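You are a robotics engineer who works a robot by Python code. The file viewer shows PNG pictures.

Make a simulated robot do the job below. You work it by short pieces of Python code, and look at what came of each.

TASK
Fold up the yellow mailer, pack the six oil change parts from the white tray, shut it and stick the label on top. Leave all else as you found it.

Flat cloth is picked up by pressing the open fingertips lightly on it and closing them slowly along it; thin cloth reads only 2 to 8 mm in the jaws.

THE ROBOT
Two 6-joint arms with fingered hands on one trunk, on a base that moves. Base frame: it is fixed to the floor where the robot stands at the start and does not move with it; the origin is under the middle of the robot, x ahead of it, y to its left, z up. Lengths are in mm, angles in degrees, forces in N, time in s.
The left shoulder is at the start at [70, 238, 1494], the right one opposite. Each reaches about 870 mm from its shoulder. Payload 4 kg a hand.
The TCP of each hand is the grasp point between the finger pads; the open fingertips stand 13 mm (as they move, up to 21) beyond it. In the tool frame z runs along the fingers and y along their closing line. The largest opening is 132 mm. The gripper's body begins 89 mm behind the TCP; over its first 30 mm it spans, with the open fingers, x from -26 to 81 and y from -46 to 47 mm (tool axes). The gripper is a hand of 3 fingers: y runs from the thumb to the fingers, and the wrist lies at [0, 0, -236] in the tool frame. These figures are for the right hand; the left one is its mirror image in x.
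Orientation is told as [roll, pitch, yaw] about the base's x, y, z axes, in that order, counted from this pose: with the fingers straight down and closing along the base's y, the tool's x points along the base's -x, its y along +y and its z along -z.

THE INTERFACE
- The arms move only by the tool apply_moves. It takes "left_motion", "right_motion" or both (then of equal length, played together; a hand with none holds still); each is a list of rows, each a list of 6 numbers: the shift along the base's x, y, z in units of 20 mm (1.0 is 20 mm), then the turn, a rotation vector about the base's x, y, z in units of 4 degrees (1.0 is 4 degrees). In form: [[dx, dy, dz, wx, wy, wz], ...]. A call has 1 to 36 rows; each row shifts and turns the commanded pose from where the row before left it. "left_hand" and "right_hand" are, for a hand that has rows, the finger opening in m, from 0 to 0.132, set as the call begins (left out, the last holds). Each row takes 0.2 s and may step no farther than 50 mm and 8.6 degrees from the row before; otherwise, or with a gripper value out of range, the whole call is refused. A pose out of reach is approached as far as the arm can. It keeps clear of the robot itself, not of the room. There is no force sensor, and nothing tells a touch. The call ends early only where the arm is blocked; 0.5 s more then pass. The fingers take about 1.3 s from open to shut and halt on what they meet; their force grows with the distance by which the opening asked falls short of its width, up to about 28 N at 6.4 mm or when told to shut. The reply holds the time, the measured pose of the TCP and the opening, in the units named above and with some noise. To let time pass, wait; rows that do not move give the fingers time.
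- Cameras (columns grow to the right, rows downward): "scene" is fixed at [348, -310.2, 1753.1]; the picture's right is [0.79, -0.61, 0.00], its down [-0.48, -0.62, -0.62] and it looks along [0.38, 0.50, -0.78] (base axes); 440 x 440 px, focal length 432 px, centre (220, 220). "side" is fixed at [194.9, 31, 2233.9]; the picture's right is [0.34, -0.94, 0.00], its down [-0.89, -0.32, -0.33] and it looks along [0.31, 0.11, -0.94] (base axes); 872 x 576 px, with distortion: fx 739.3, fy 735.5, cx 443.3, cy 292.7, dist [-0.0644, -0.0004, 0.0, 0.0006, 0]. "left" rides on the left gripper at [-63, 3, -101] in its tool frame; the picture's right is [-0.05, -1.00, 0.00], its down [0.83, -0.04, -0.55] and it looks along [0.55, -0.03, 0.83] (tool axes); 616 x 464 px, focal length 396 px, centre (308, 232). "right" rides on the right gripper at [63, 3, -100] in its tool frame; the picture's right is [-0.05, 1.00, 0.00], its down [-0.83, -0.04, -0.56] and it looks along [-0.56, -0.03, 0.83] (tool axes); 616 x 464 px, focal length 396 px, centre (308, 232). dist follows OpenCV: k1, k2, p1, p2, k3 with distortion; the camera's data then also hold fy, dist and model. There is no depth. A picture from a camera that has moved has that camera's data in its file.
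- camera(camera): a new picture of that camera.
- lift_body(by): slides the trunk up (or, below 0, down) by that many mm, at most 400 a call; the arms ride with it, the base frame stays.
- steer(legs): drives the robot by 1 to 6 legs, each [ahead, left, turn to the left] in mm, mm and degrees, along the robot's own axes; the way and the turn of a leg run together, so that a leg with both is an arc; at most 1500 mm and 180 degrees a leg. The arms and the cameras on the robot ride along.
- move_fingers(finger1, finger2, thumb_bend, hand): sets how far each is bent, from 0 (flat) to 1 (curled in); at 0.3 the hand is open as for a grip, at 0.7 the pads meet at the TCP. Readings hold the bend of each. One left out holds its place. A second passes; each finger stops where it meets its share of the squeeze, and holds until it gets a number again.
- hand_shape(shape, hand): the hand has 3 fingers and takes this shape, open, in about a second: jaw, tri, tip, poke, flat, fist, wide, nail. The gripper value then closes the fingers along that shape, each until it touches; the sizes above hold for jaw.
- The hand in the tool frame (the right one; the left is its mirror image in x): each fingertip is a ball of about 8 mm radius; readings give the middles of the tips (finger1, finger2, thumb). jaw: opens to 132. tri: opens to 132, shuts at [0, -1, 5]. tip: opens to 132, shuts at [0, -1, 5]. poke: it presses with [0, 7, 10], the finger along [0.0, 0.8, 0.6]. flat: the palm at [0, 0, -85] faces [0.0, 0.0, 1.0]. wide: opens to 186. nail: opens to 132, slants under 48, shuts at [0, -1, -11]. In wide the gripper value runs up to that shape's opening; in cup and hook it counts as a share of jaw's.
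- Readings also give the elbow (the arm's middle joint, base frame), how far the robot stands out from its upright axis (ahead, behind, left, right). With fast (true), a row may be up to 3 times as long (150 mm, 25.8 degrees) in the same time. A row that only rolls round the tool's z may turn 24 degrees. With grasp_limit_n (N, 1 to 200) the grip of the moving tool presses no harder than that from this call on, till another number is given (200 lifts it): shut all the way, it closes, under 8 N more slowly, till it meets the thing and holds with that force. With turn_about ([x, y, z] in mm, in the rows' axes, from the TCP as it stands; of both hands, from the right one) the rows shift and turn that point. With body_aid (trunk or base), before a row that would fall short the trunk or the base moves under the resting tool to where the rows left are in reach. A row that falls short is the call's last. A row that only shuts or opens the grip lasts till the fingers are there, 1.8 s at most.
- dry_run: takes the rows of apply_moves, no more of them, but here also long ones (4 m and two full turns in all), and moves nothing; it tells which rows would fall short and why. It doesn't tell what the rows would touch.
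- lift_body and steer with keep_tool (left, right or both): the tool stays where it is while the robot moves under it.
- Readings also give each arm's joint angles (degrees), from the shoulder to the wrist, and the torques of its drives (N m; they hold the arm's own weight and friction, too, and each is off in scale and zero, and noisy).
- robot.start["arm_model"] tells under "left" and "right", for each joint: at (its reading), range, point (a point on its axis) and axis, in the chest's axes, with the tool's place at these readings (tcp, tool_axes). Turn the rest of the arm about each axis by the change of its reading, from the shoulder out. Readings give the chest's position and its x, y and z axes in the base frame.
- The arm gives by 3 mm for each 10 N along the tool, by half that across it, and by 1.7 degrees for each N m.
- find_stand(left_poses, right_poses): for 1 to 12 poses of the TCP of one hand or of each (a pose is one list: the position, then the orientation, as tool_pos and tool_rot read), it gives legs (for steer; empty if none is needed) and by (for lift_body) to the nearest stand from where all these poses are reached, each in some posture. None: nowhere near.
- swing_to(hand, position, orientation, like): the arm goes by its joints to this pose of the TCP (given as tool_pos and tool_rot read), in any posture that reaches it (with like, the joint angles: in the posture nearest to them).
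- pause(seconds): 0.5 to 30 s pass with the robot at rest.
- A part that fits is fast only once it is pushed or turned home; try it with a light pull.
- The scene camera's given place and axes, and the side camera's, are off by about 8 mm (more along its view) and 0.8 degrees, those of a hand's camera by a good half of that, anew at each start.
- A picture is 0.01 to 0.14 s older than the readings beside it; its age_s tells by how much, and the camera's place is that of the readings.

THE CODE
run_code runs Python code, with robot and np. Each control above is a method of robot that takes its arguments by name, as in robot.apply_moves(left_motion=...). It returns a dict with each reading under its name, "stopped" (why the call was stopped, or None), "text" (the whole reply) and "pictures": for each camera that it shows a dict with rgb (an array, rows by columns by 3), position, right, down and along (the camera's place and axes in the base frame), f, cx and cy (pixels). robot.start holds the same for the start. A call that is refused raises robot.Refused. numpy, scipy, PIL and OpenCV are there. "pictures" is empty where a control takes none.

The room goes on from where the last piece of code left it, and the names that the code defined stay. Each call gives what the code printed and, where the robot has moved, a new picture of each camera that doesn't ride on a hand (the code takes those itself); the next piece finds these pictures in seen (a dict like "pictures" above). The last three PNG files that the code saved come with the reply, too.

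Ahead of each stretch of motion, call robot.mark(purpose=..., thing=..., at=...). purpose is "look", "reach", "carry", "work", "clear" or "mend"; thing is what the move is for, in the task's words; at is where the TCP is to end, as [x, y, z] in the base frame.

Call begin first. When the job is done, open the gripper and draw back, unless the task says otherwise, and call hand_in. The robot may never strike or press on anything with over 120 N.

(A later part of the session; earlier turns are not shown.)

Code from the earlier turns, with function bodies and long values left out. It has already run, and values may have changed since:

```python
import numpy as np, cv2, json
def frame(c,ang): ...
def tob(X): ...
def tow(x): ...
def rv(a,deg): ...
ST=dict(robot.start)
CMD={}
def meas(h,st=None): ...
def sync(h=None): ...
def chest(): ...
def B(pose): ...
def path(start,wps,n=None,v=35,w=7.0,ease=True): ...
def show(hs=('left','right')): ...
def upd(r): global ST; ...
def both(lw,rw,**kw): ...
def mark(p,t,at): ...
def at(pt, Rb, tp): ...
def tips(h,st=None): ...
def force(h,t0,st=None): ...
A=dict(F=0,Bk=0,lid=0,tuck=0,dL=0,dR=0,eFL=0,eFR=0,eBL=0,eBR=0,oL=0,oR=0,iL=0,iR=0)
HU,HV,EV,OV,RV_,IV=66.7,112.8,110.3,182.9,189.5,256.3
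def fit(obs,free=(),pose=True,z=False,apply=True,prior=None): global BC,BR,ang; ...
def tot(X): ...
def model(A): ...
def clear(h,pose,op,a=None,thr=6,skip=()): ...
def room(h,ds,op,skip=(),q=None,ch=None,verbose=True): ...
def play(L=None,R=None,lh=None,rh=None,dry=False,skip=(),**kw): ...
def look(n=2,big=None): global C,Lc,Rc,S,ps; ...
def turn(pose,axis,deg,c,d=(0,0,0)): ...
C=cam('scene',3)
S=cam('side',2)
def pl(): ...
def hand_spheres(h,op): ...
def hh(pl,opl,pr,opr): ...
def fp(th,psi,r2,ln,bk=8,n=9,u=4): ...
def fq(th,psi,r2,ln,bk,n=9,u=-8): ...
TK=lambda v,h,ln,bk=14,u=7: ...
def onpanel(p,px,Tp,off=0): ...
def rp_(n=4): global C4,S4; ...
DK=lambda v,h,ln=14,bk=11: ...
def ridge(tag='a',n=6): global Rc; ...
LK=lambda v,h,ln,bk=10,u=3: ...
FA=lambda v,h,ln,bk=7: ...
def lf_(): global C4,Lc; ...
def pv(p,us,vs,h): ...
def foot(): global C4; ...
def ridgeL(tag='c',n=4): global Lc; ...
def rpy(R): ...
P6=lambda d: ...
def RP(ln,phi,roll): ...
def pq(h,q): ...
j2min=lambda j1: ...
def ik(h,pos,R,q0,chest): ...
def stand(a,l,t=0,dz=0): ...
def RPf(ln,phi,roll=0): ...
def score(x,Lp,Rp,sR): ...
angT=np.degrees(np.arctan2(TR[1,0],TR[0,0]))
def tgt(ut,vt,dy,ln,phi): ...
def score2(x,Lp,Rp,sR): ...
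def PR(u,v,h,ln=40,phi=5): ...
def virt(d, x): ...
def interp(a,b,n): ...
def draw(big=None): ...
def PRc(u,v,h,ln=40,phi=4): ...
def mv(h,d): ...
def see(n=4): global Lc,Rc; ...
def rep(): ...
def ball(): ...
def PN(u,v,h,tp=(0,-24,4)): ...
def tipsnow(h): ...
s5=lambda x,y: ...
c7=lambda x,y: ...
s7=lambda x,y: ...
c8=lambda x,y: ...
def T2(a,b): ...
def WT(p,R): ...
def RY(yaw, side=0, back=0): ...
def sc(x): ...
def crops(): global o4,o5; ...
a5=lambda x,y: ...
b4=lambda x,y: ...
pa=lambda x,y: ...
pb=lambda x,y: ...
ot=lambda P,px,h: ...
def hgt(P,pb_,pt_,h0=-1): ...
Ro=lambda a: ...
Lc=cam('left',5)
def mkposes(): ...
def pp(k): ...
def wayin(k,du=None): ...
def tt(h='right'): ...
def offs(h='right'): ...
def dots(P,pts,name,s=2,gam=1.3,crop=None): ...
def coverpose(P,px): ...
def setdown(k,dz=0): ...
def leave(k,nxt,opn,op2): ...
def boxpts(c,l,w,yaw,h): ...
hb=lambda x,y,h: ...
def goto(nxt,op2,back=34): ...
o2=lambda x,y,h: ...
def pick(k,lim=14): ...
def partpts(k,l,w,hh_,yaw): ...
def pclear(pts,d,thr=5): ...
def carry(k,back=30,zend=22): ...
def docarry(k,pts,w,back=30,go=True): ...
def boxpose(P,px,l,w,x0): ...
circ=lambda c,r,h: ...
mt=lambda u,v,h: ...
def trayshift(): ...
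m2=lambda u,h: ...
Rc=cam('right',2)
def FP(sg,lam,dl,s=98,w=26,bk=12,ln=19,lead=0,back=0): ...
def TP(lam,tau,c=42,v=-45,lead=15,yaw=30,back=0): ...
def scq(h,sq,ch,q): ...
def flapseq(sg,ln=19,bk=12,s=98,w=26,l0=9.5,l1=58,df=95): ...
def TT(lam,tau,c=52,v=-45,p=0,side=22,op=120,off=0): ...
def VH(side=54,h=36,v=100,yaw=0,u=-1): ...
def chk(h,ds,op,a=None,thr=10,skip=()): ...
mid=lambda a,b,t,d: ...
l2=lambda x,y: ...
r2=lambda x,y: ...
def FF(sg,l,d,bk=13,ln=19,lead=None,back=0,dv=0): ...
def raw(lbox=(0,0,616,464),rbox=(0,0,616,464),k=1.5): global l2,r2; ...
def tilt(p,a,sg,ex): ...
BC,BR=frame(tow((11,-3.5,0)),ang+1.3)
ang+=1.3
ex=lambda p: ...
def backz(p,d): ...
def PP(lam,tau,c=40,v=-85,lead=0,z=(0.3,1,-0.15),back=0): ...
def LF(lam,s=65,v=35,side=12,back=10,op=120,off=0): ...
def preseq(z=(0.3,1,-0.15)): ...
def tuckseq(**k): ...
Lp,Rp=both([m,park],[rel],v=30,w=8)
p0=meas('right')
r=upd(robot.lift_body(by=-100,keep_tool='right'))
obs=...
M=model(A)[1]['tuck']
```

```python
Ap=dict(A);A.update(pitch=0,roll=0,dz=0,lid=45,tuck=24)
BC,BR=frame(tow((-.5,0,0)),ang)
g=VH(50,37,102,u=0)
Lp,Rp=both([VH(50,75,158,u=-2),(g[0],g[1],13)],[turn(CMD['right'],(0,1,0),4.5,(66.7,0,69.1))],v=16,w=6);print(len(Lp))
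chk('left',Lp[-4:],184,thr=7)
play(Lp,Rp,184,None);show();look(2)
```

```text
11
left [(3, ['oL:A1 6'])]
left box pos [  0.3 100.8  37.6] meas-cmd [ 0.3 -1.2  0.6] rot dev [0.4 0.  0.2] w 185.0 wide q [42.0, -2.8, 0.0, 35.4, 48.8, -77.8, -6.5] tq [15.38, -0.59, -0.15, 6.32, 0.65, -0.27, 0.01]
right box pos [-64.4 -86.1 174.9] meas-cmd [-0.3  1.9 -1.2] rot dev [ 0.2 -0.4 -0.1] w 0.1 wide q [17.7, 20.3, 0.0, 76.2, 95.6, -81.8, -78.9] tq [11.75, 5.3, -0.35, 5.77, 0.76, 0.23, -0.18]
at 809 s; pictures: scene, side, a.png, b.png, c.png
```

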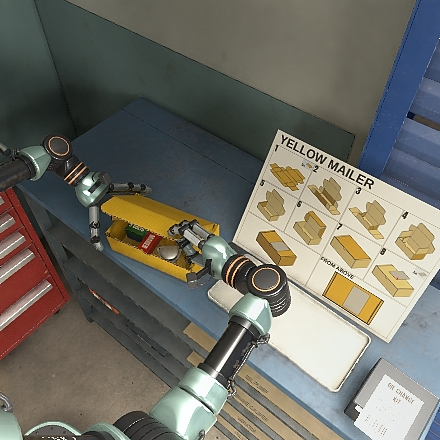

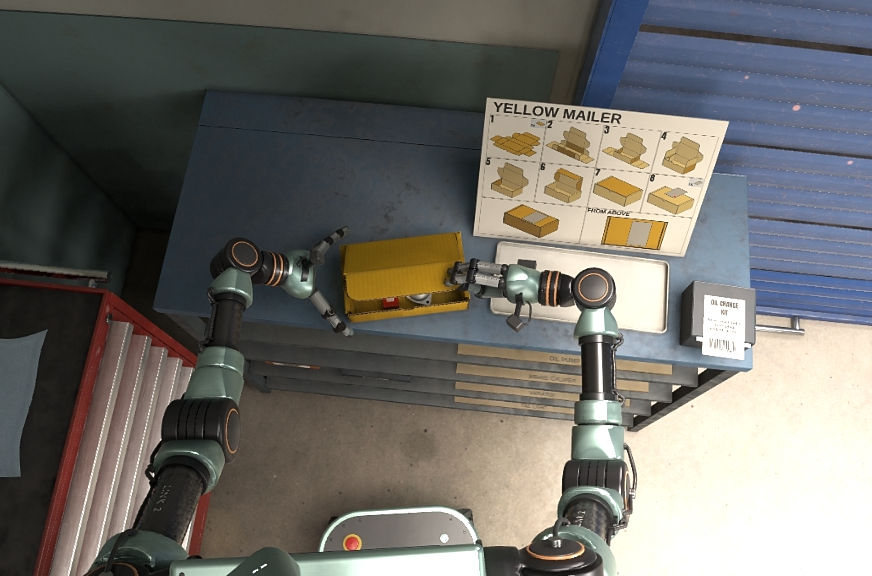

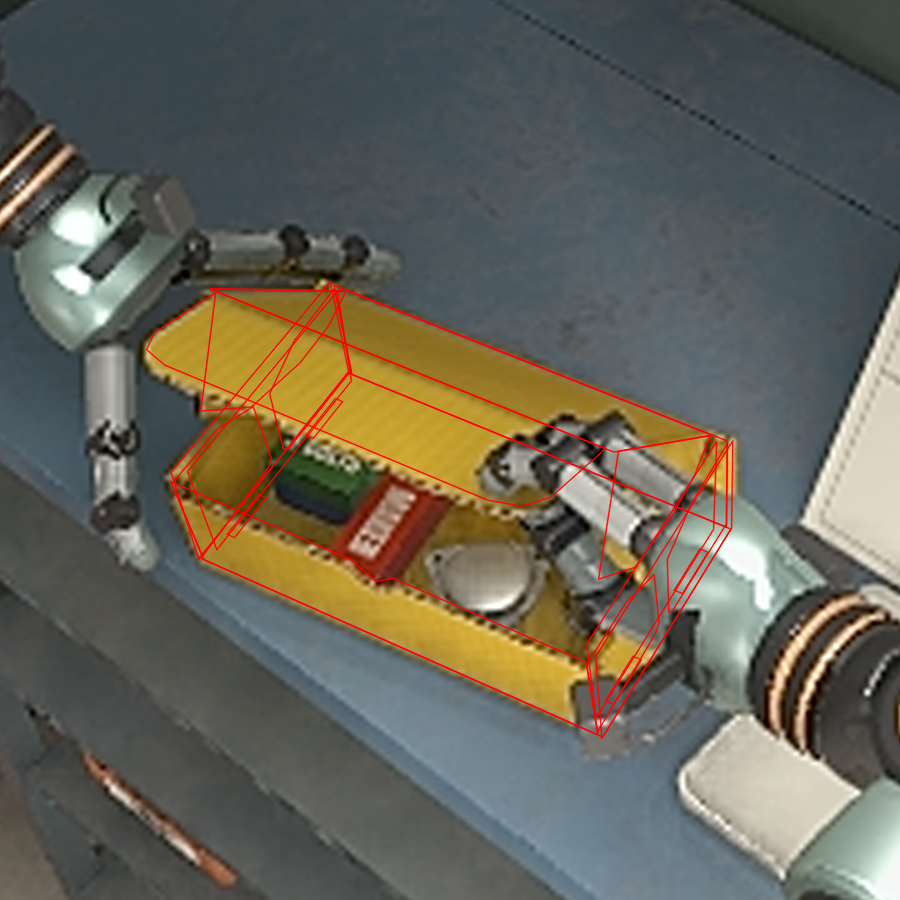

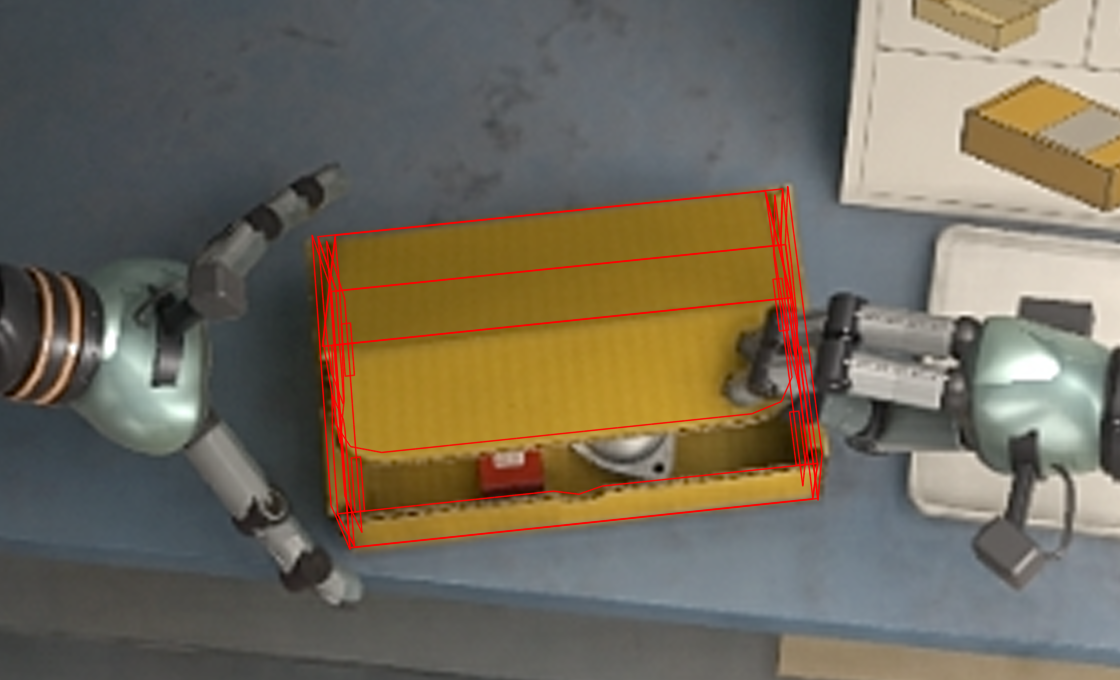

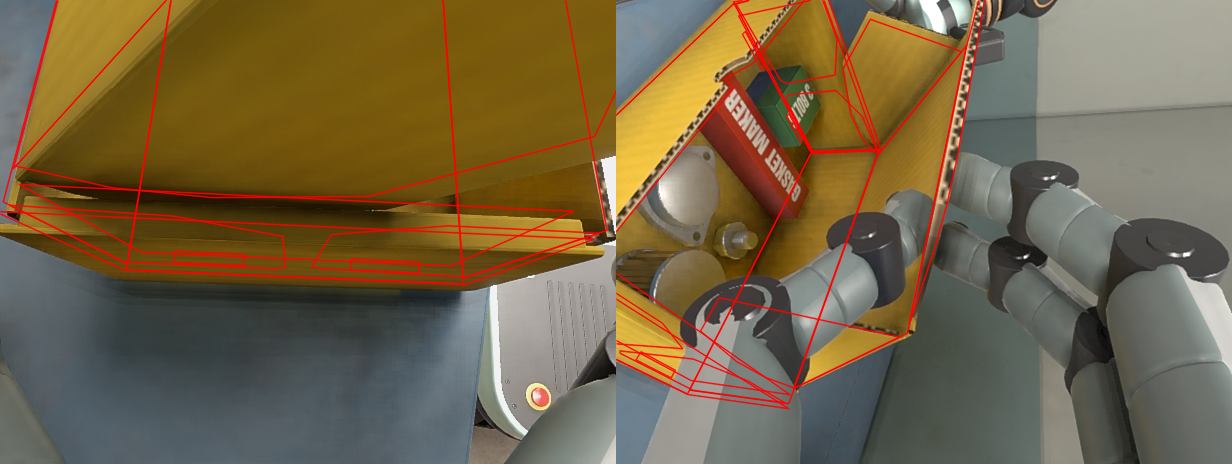

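```python
play([CMD['left']],None,100,None,grasp_limit_n=24);show();print(tips('left').round(1),ST['left_bend']);look(2)
```

```text
left box pos [ -1.  103.1  37.9] meas-cmd [-1.   1.1  0.9] rot dev [0.3 0.1 0. ] w 140.2 wide q [42.1, -2.7, 0.0, 35.3, 48.9, -78.0, -6.5] tq [15.46, -2.47, -0.13, 5.55, 0.94, -0.16, -0.06]
right box pos [-64.4 -86.6 175.1] meas-cmd [-0.3  1.5 -1. ] rot dev [ 0.1 -0.3 -0.1] w 0.1 wide q [17.7, 20.4, 0.0, 76.3, 95.7, -81.8, -78.8] tq [11.0, 4.6, -0.05, 5.97, 0.82, 0.2, -0.23]
[[ 78.4  93.7  45.9]
 [ 73.5 107.2  25.4]
 [-80.2 101.5  37.1]] [0.26, 0.3, 0.24]
at 811 s; pictures: scene, side, a.png, b.png, c.png
```

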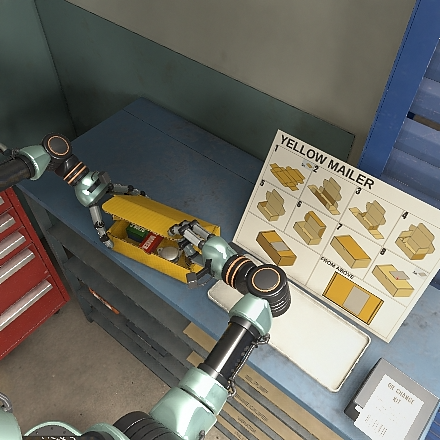

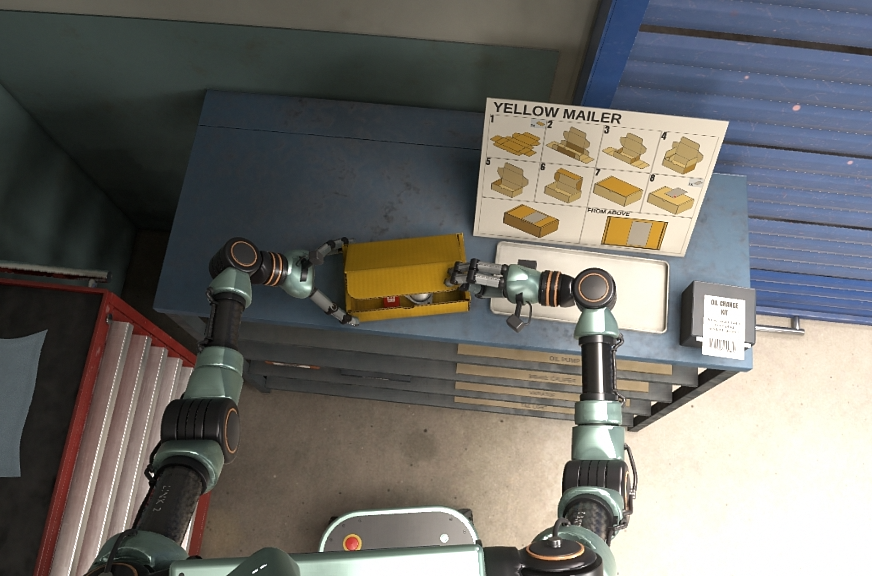

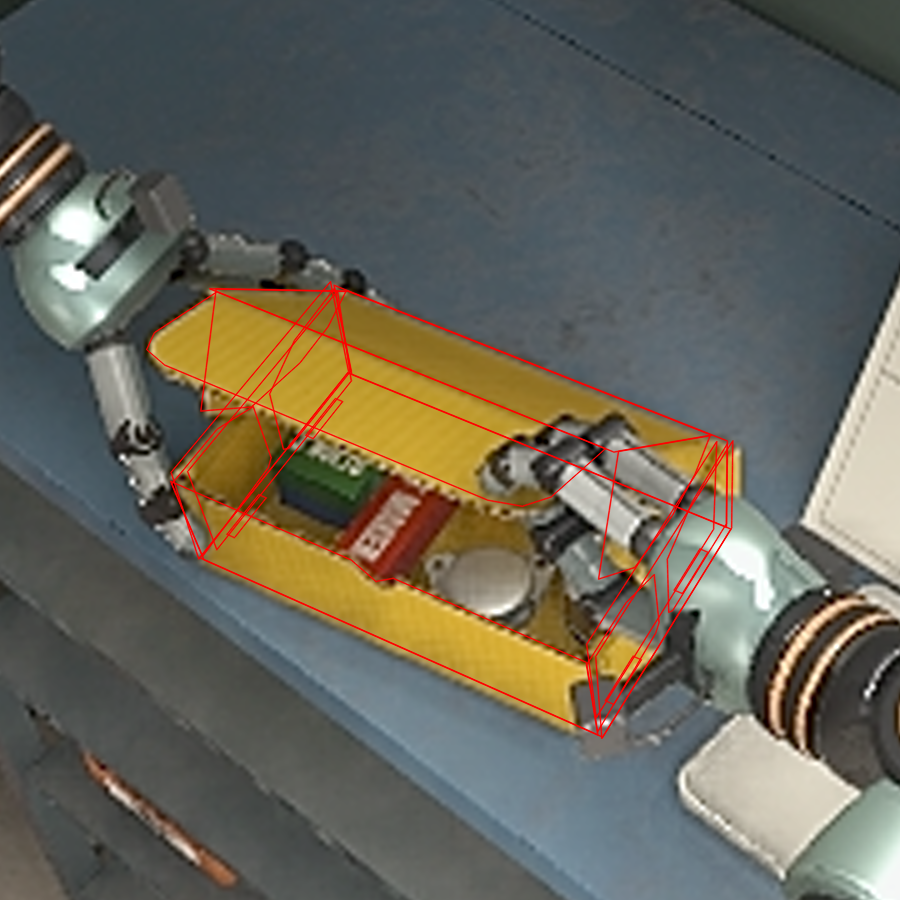

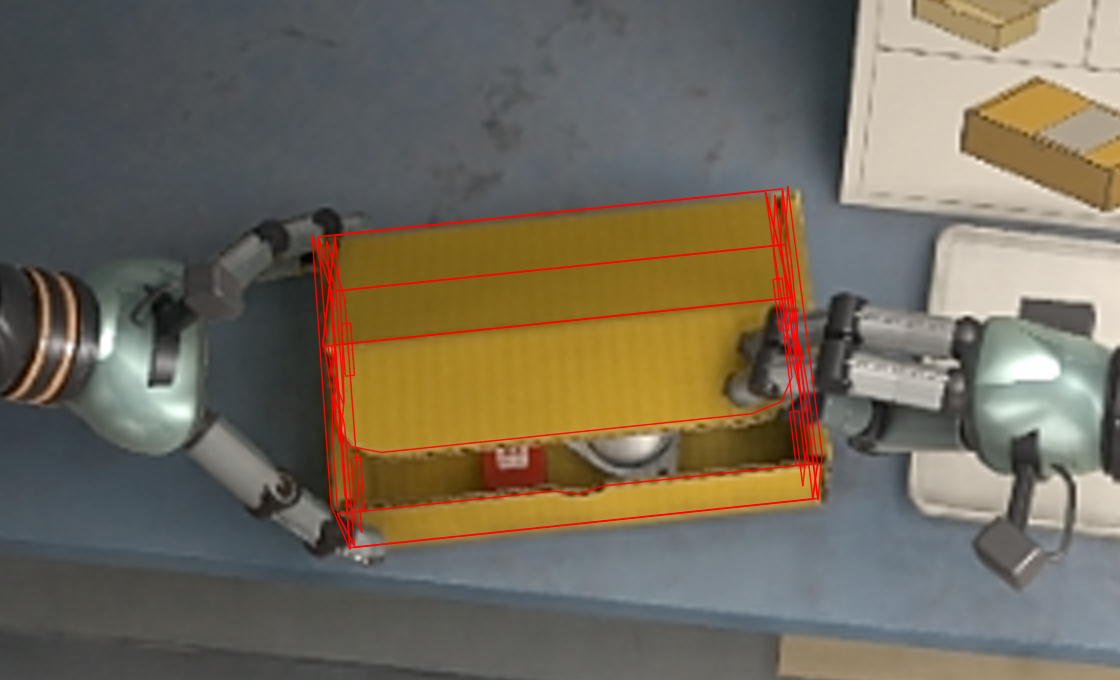

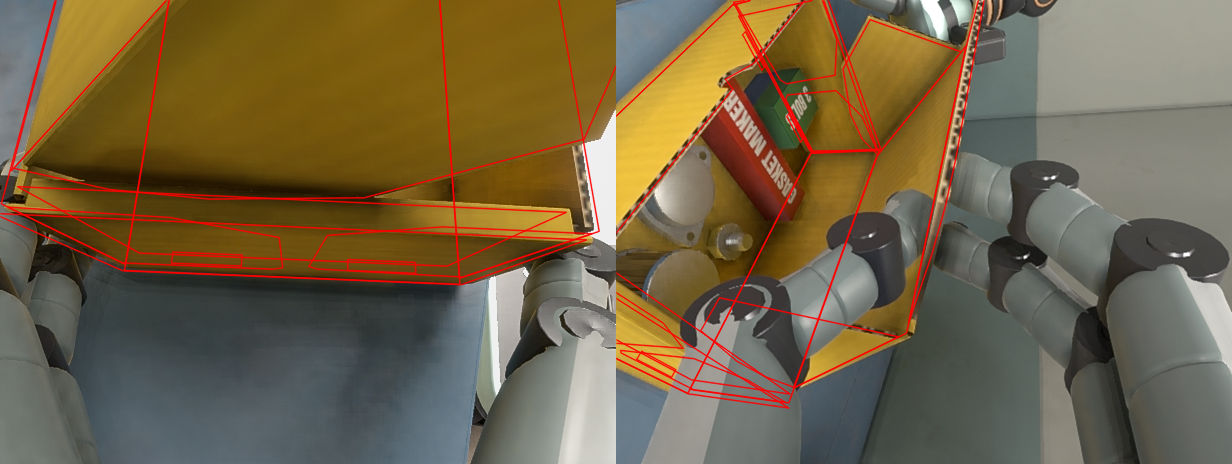

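```python
BC,BR=frame(tow((0,-2,0)),ang);A.update(F=88,lid=45.3,tuck=24.5);sync('right')
M0=model(A)[1]['tuck'];pb,Rb=B(CMD['right']);relp=M0[:3,:3].T@(pb+Rb@[0,0,4]-M0[:3,3]);relR=M0[:3,:3].T@Rb;print(relp-[264.5,0,0],relR.round(2))
def PR(lam,tau,ld):
    M=model({**A,'lid':lam,'tuck':tau})[1]['tuck'];return at(M[:3,:3]@relp+M[:3,3],rv((0,-1,0),ld)@M[:3,:3]@relR,(0,0,4))
tq0={h:np.array(ST[h+'_joint torques']) for h in('left','right')}
Rp=path(CMD['right'],[PR(46,35,5),PR(47,45,8),PR(47,56,10)],v=10,w=6)
mark('work','tuck flap of the yellow mailer',Rp[-1][0]);play(None,Rp,grasp_limit_n=28);show();A.update(lid=47,tuck=56);look(2)
print(BR.T@force('right',tq0['right']),BR.T@force('left',tq0['left']))
```

```text
[ 41.2 -80.9  -0.4] [[ 0.9  0.2 -0.3]
 [ 0.3  0.2  0.9]
 [ 0.3 -1.   0.1]]
left box pos [ -1.4 105.5  38.3] meas-cmd [-1.4  1.5  1.3] rot dev [ 0.2  0.2 -0.2] w 128.2 wide q [42.4, -2.6, 0.0, 34.7, 49.1, -78.1, -6.8] tq [14.93, -2.77, -0.19, 5.61, 0.84, -0.09, 0.0]
right box pos [-70. -85. 147.] meas-cmd [-0.9 -0.4 -0.9] rot dev [-0.1  0.2 -0.1] w 0.1 wide q [15.2, 17.9, 0.0, 64.1, 111.0, -79.7, -136.3] tq [11.17, 3.22, -0.24, 5.82, 0.65, -0.19, -0.3]
[-1.  -2.8  0.2] [0.  0.7 1. ]
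at 813 s; pictures: scene, side, a.png, b.png, c.png
```

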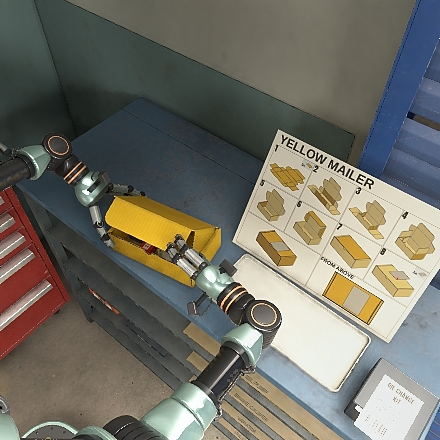

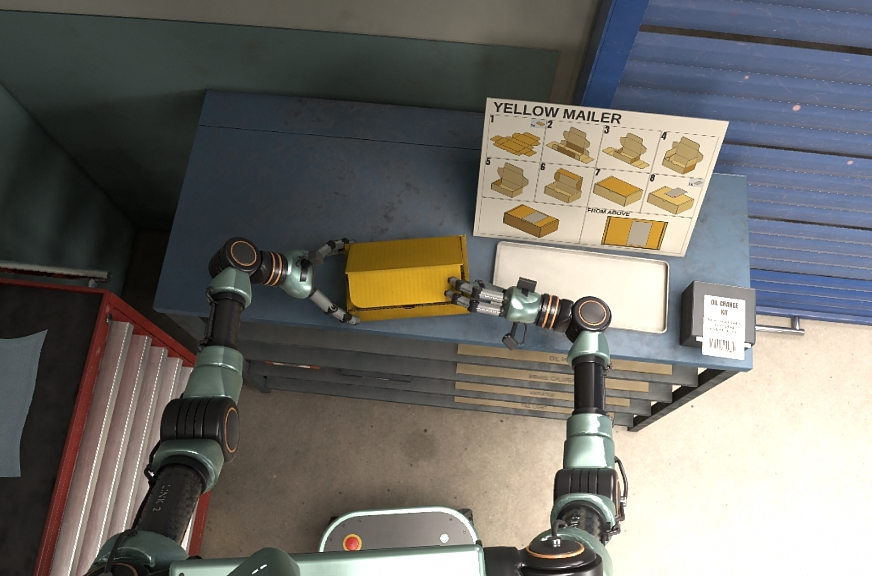

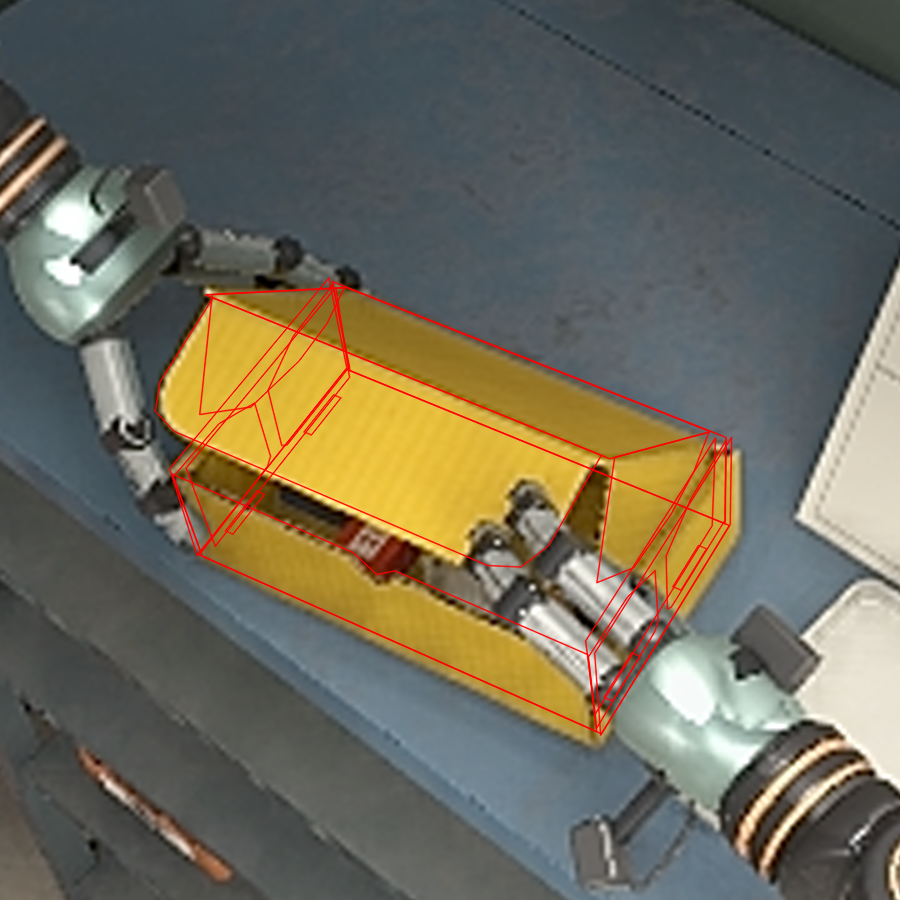

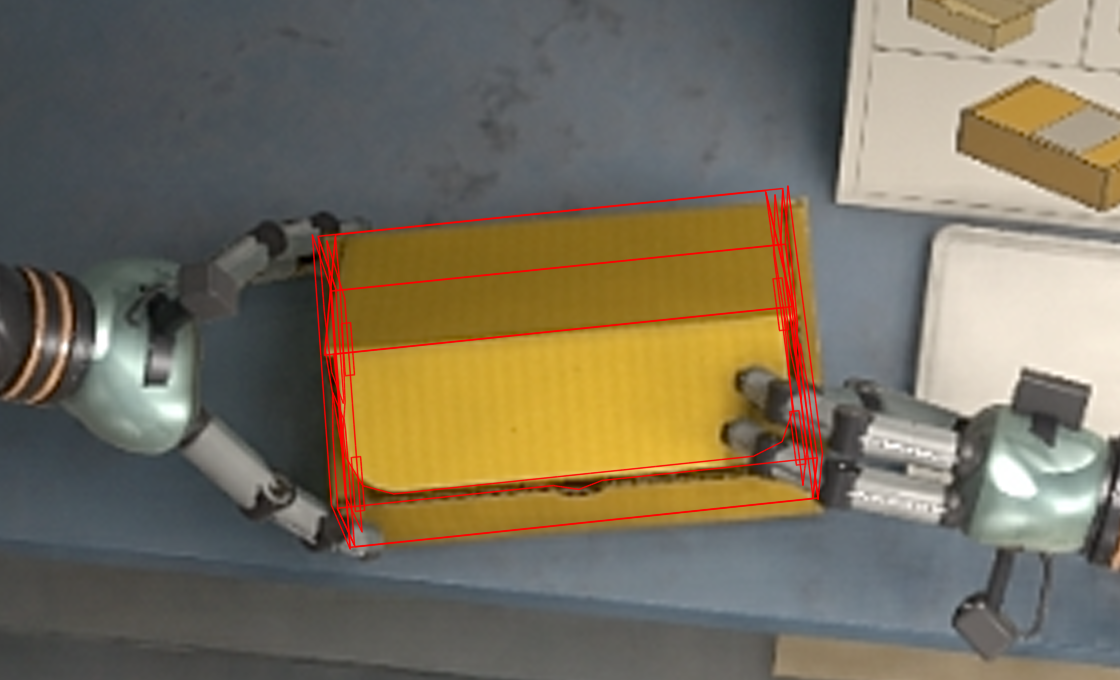

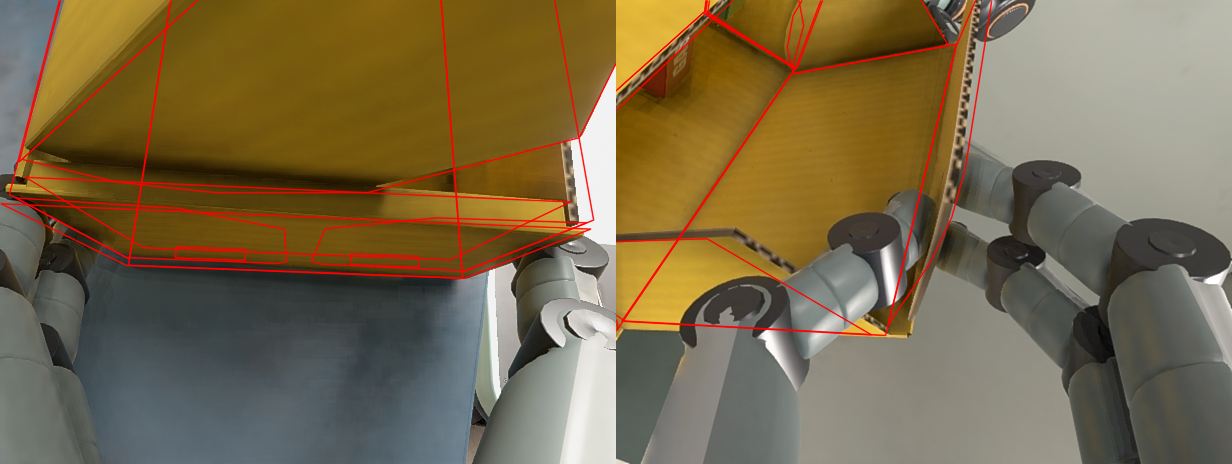

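```python
print(tips('left').round(1),ST['left_bend'],ST['left_width']);raw((0,60,616,400),(0,0,400,340),1.6)
```

```text
[[ 74.1  94.9  45.4]
 [ 73.1 109.3  25.7]
 [-76.2 103.1  37. ]] [0.29, 0.3, 0.31] 128.2
at 813 s; pictures: a.png, b.png, c.png
```

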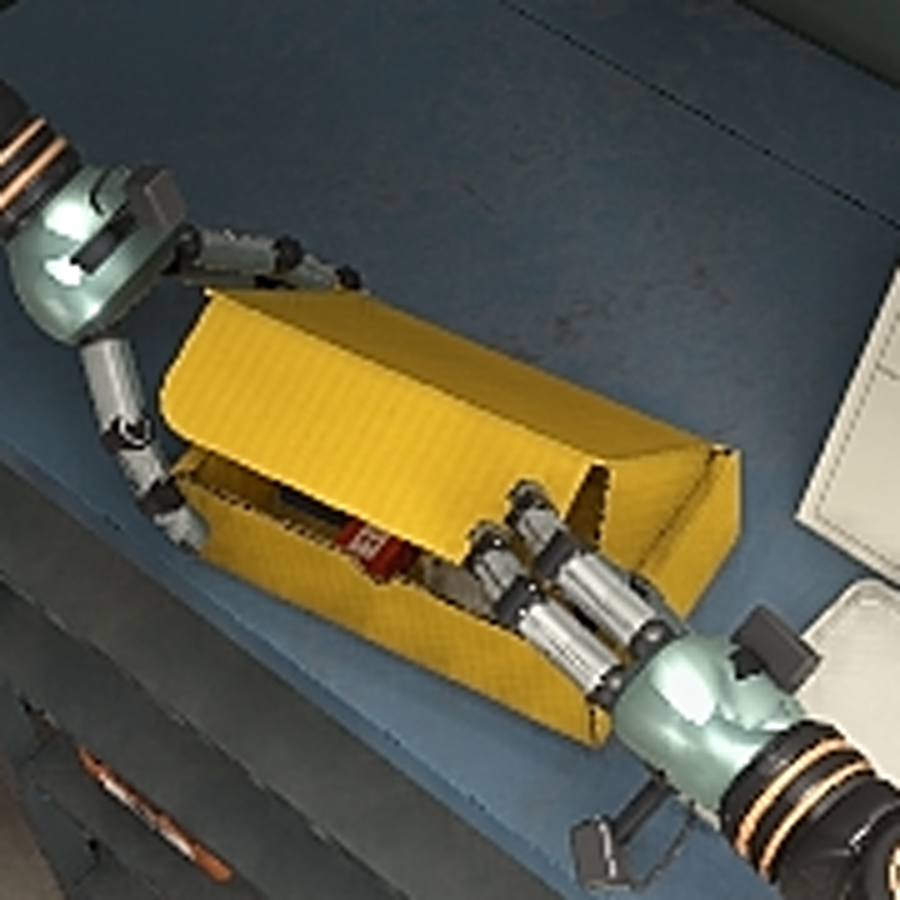

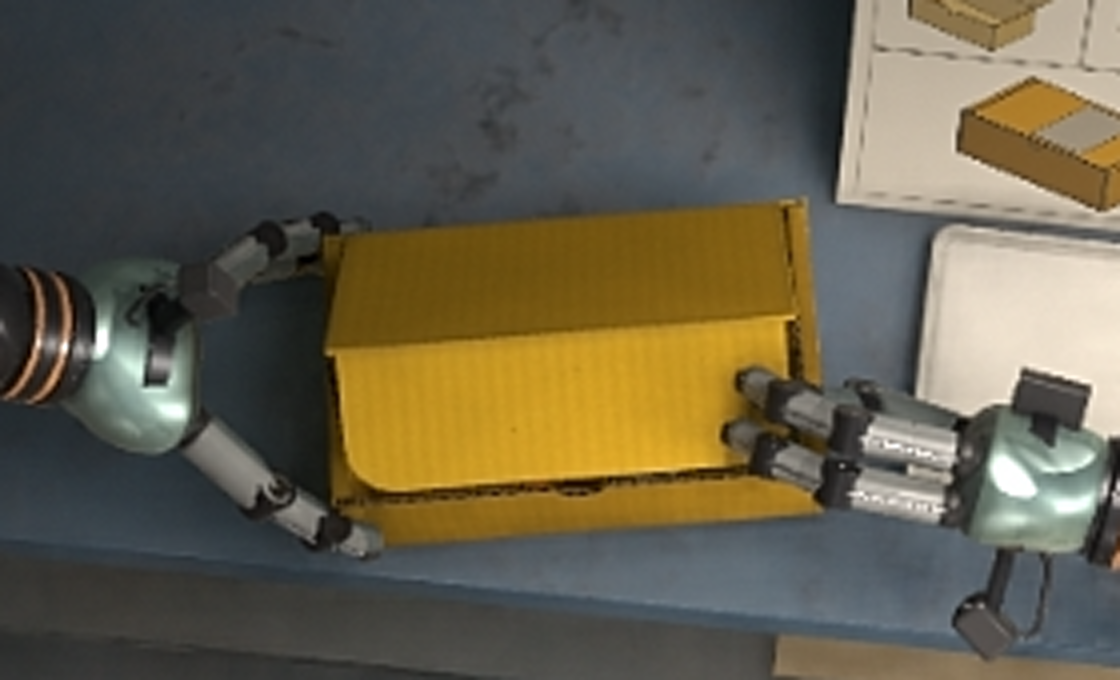

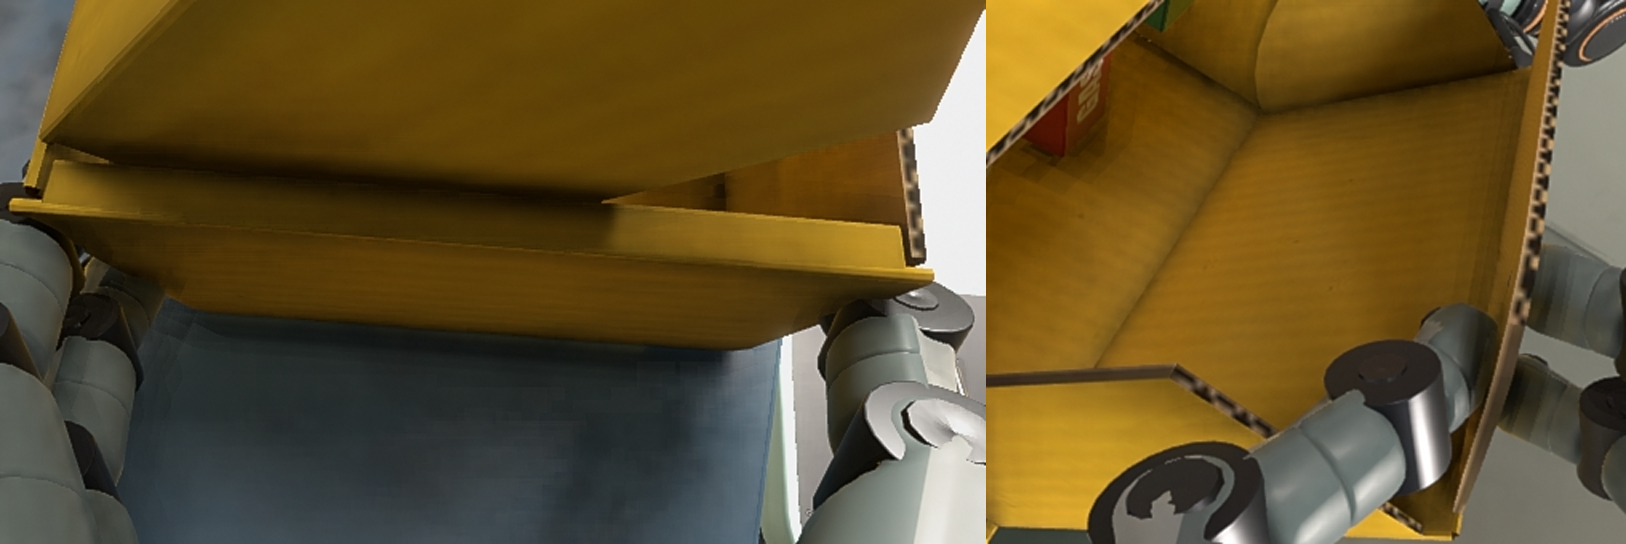

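```python
obs=[(S,'Bk',(136.2,EV,-1),b4(333,237)),(S,'Bk',(136.2,-EV,-1),b4(798,204)),(S,'F',(-136.2,EV,-1),b4(339,504)),(S,'lid',(264.5,102,-1),b4(327,352)),(S,'lid',(264.5,-102,-1),b4(796,317)),(S,'tuck',(328,78,-1),b4(388,493)),(S,'F',(-136.2,11.2,-1),b4(558,486)),(S,'F',(-136.2,-11.2,-1),b4(604,483)),
(C,'F',(-136.2,EV,-1),a5(178,473)),(C,'base',(-HU,-HV,-2),a5(598,746)),(C,'lid',(264.5,102,-1),a5(208,291)),(C,'lid',(264.5,-102,-1),a5(606,463)),(C,'tuck',(328,78,-1),a5(183,435)),(C,'Bk',(136.2,-EV,-1),a5(728,449)),
(Lc,'F',(-136.2,EV,-1),l2(918,260)),(Lc,'oL',(67.5,OV,-2),l2(11,208)),(Lc,'oL',(-67.5,OV,-2),l2(934,278)),(Lc,'Bk',(136.2,EV,-1),l2(31,190)),(Lc,'dL',(237.6,162,-2),l2(932,119)),
(Rc,'dL',(259,102),r2(1520,68)),(Rc,'lid',(264.5,-102,-1),r2(1456,538)),(Rc,'dR',(259,-102,-1),r2(1420,529)),(Rc,'dR',(237.6,-162,-1),r2(1173,369))]
fit(obs,('lid','tuck','F','pitch','roll','dz'));draw();print(tot(BC),ang-angT);print(model(A)[0]['base'].round(1))
M0=model(A)[1]['tuck'];print(((tips('right')-M0[:3,3])@M0[:3,:3]-[264.5,0,0]).round(1),(M0[:3,:3].T@B(meas('right'))[1]).round(3))
sync('right');pb,Rb=B(CMD['right']);relp=M0[:3,:3].T@(pb+Rb@[0,0,4]-M0[:3,3]);relR=M0[:3,:3].T@Rb
for t in(65,72,78,85):
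    p=PR(46,t,0);print(t,B(p)[0].round(),clear('right',p,2,{'lid':46,'tuck':t},thr=10,skip=('tuck',)),room('right',[p],2,verbose=False),scq('right',[p],chest(),np.array(ST['right_joint angles'])))
```

```text
Bk (136.2, 110.3, -1) [-0.5 -0.4]; Bk (136.2, -110.3, -1) [-0.2 -0.5]; F (-136.2, 110.3, -1) [-0.2 -0.1]; lid (264.5, 102, -1) [-0.8 -0.5]; lid (264.5, -102, -1) [-0.5 -0.1]; tuck (328, 78, -1) [0.8 0. ]; F (-136.2, 11.2, -1) [-1.   0.6]; F (-136.2, -11.2, -1) [-0.3  0.5]; F (-136.2, 110.3, -1) [-0.1 -0. ]; base (-66.7, -112.8, -2) [-0.7  0.9]; lid (264.5, 102, -1) [-0.1 -0.2]; lid (264.5, -102, -1) [-1.  -0.2]; tuck (328, 78, -1) [-0.6  0.6]; Bk (136.2, -110.3, -1) [0.1 0.4]; F (-136.2, 110.3, -1) [-0.1 -0.8]; oL (67.5, 182.9, -2) [4.7 0.2]; oL (-67.5, 182.9, -2) [0.2 5.8]; Bk (136.2, 110.3, -1) [-1.9 -5.6]; dL (237.6, 162, -2) [0.5 9.1]; dL (259, 102) [-2.3  4.6]; lid (264.5, -102, -1) [-1.  -1.2]; dR (259, -102, -1) [4.9 5.7]; dR (237.6, -162, -1) [-0.8  4.9]; 
shift [-4.7 -4.5 -2.5  0. ] {'lid': 45.5, 'tuck': 68.6, 'F': 91.5, 'pitch': 0.4, 'roll': -1.3, 'dz': 0.3}
[ -72.4 -166.4   -0. ] 9.946703868947782
[[ -66.7 -112.8    2.4]
 [  66.7 -112.8    3.2]
 [  66.7  112.8   -1.7]
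 [ -66.7  112.8   -2.6]]
[[ 50.3 -76.4  -8.8]
 [ 25.7 -83.7  -8.1]
 [ 35.4 -84.    4.7]] [[ 0.9  0.2 -0.3]
 [ 0.3  0.1  0.9]
 [ 0.2 -1.   0.1]]
65 [-63. -83. 148.] [] {} ([22], array([[  15.,   18.,    0.,   66.,  110.,  -79., -132.]]))
72 [-62. -83. 144.] ['dR:T1 6'] {} ([19], array([[  16.,   17.,    0.,   61.,  112.,  -81., -142.]]))
78 [-60. -83. 140.] ['dR:T1 2'] {} ([17], array([[  18.,   17.,    0.,   56.,  113.,  -83., -150.]]))
85 [-57. -84. 136.] ['dR:T2 -2'] {'tray': (5, 'wrist', 0)} ([11], array([[  21.,   16.,    0.,   50.,  114.,  -86., -161.]]))
at 813 s; pictures: a.png, b.png, c.png
```

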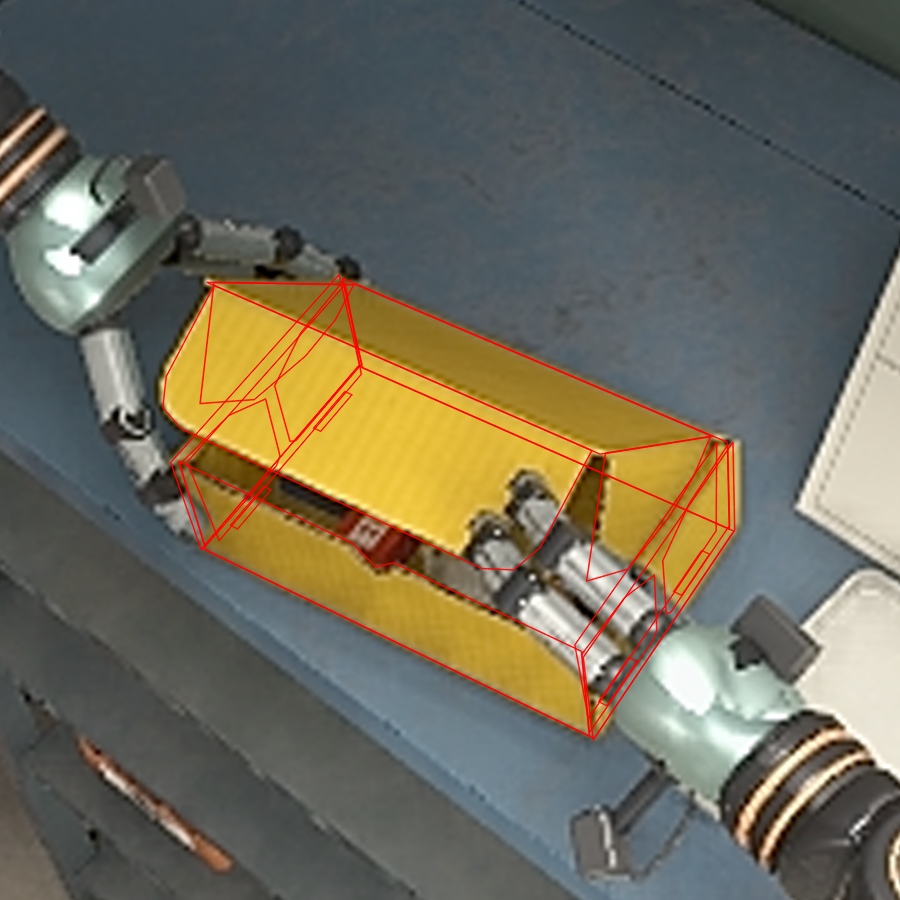

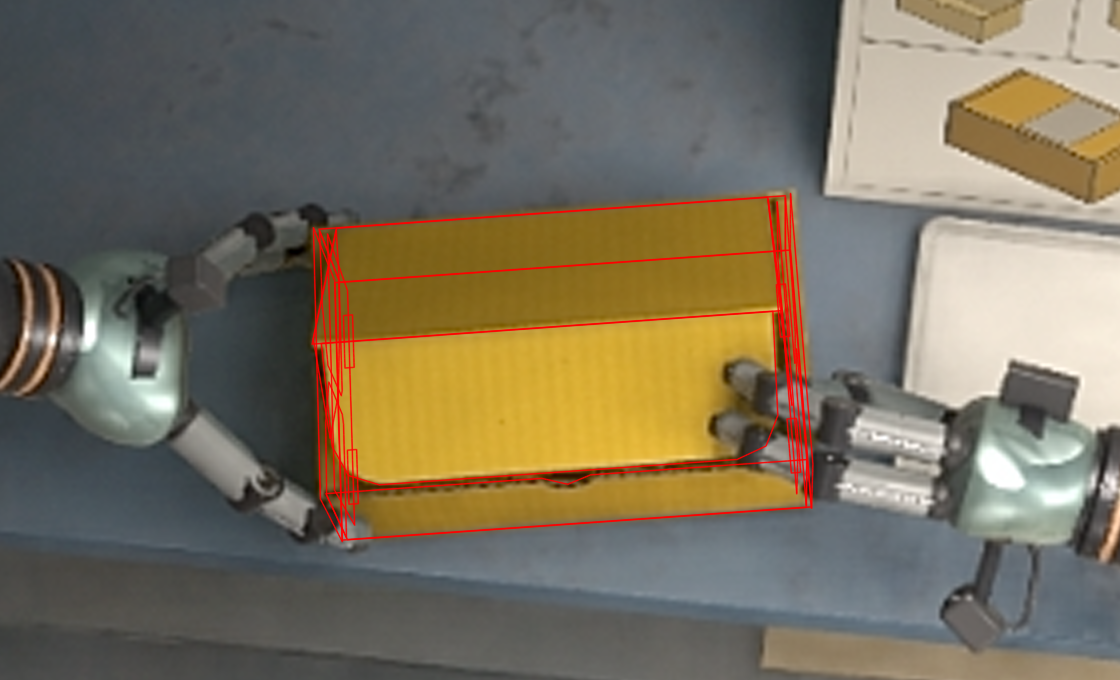

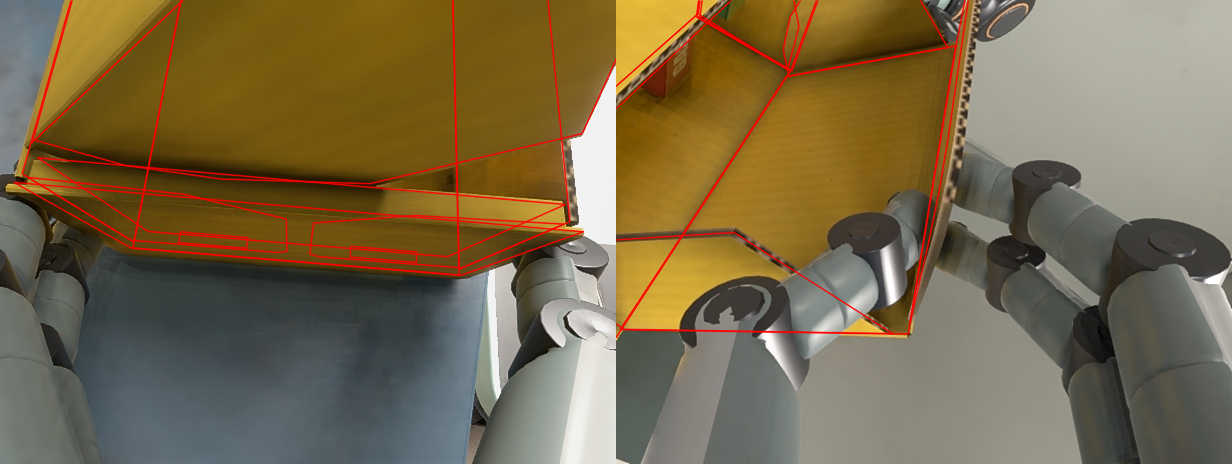

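```python
A.update(pitch=0,roll=0,dz=0);M0=model(A)[1]['tuck'];pb,Rb=B(CMD['right']);relp=M0[:3,:3].T@(pb+Rb@[0,0,4]-M0[:3,3]);relR=M0[:3,:3].T@Rb
Rp=path(CMD['right'],[PR(44,80,1)],v=8,w=5)
play(None,Rp);show(('right',));print(ST['left_width'])
Rp=path(CMD['right'],[PR(42,64,-4),PR(39,48,-10)],v=14,w=8)
p=Rp[-1];print(clear('right',p,22,{'lid':38,'tuck':46},thr=10),clear('right',backz(p,40),22,{'lid':37,'tuck':45},thr=10))
mark('clear','tuck flap of the yellow mailer',backz(p,40)[0])
play(None,Rp);play(None,[p]*2+path(p,[backz(p,42)],v=16),None,22);show();A.update(lid=37,tuck=46);look(2)
```

```text
right box pos [-55.9 -82.  145.8] meas-cmd [0.8 1.3 2.7] rot dev [0.1 0.1 0.1] w 0.1 wide q [18.3, 16.7, 0.0, 57.0, 113.5, -83.1, -150.9] tq [11.68, 4.22, -0.15, 5.83, 0.84, 0.02, -0.28]
128.6
['tuck:Atip 7'] []
left box pos [ -0.2 107.7  39.3] meas-cmd [-0.3 -0.9  2.3] rot dev [-0.1  0.3  0.1] w 129.8 wide q [42.5, -2.7, 0.0, 34.4, 49.5, -77.9, -6.8] tq [13.62, -1.28, -0.12, 4.86, 0.13, -0.29, -0.24]
right box pos [ -63.5 -122.2  184.8] meas-cmd [0.5 0.8 2.6] rot dev [-0.2 -0.5  0. ] w 22.2 wide q [15.8, 26.0, 0.0, 75.3, 104.7, -81.1, -87.3] tq [11.01, 6.69, 0.0, 4.85, 0.77, 0.09, -0.05]
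at 818 s; pictures: scene, side, a.png, b.png, c.png
```

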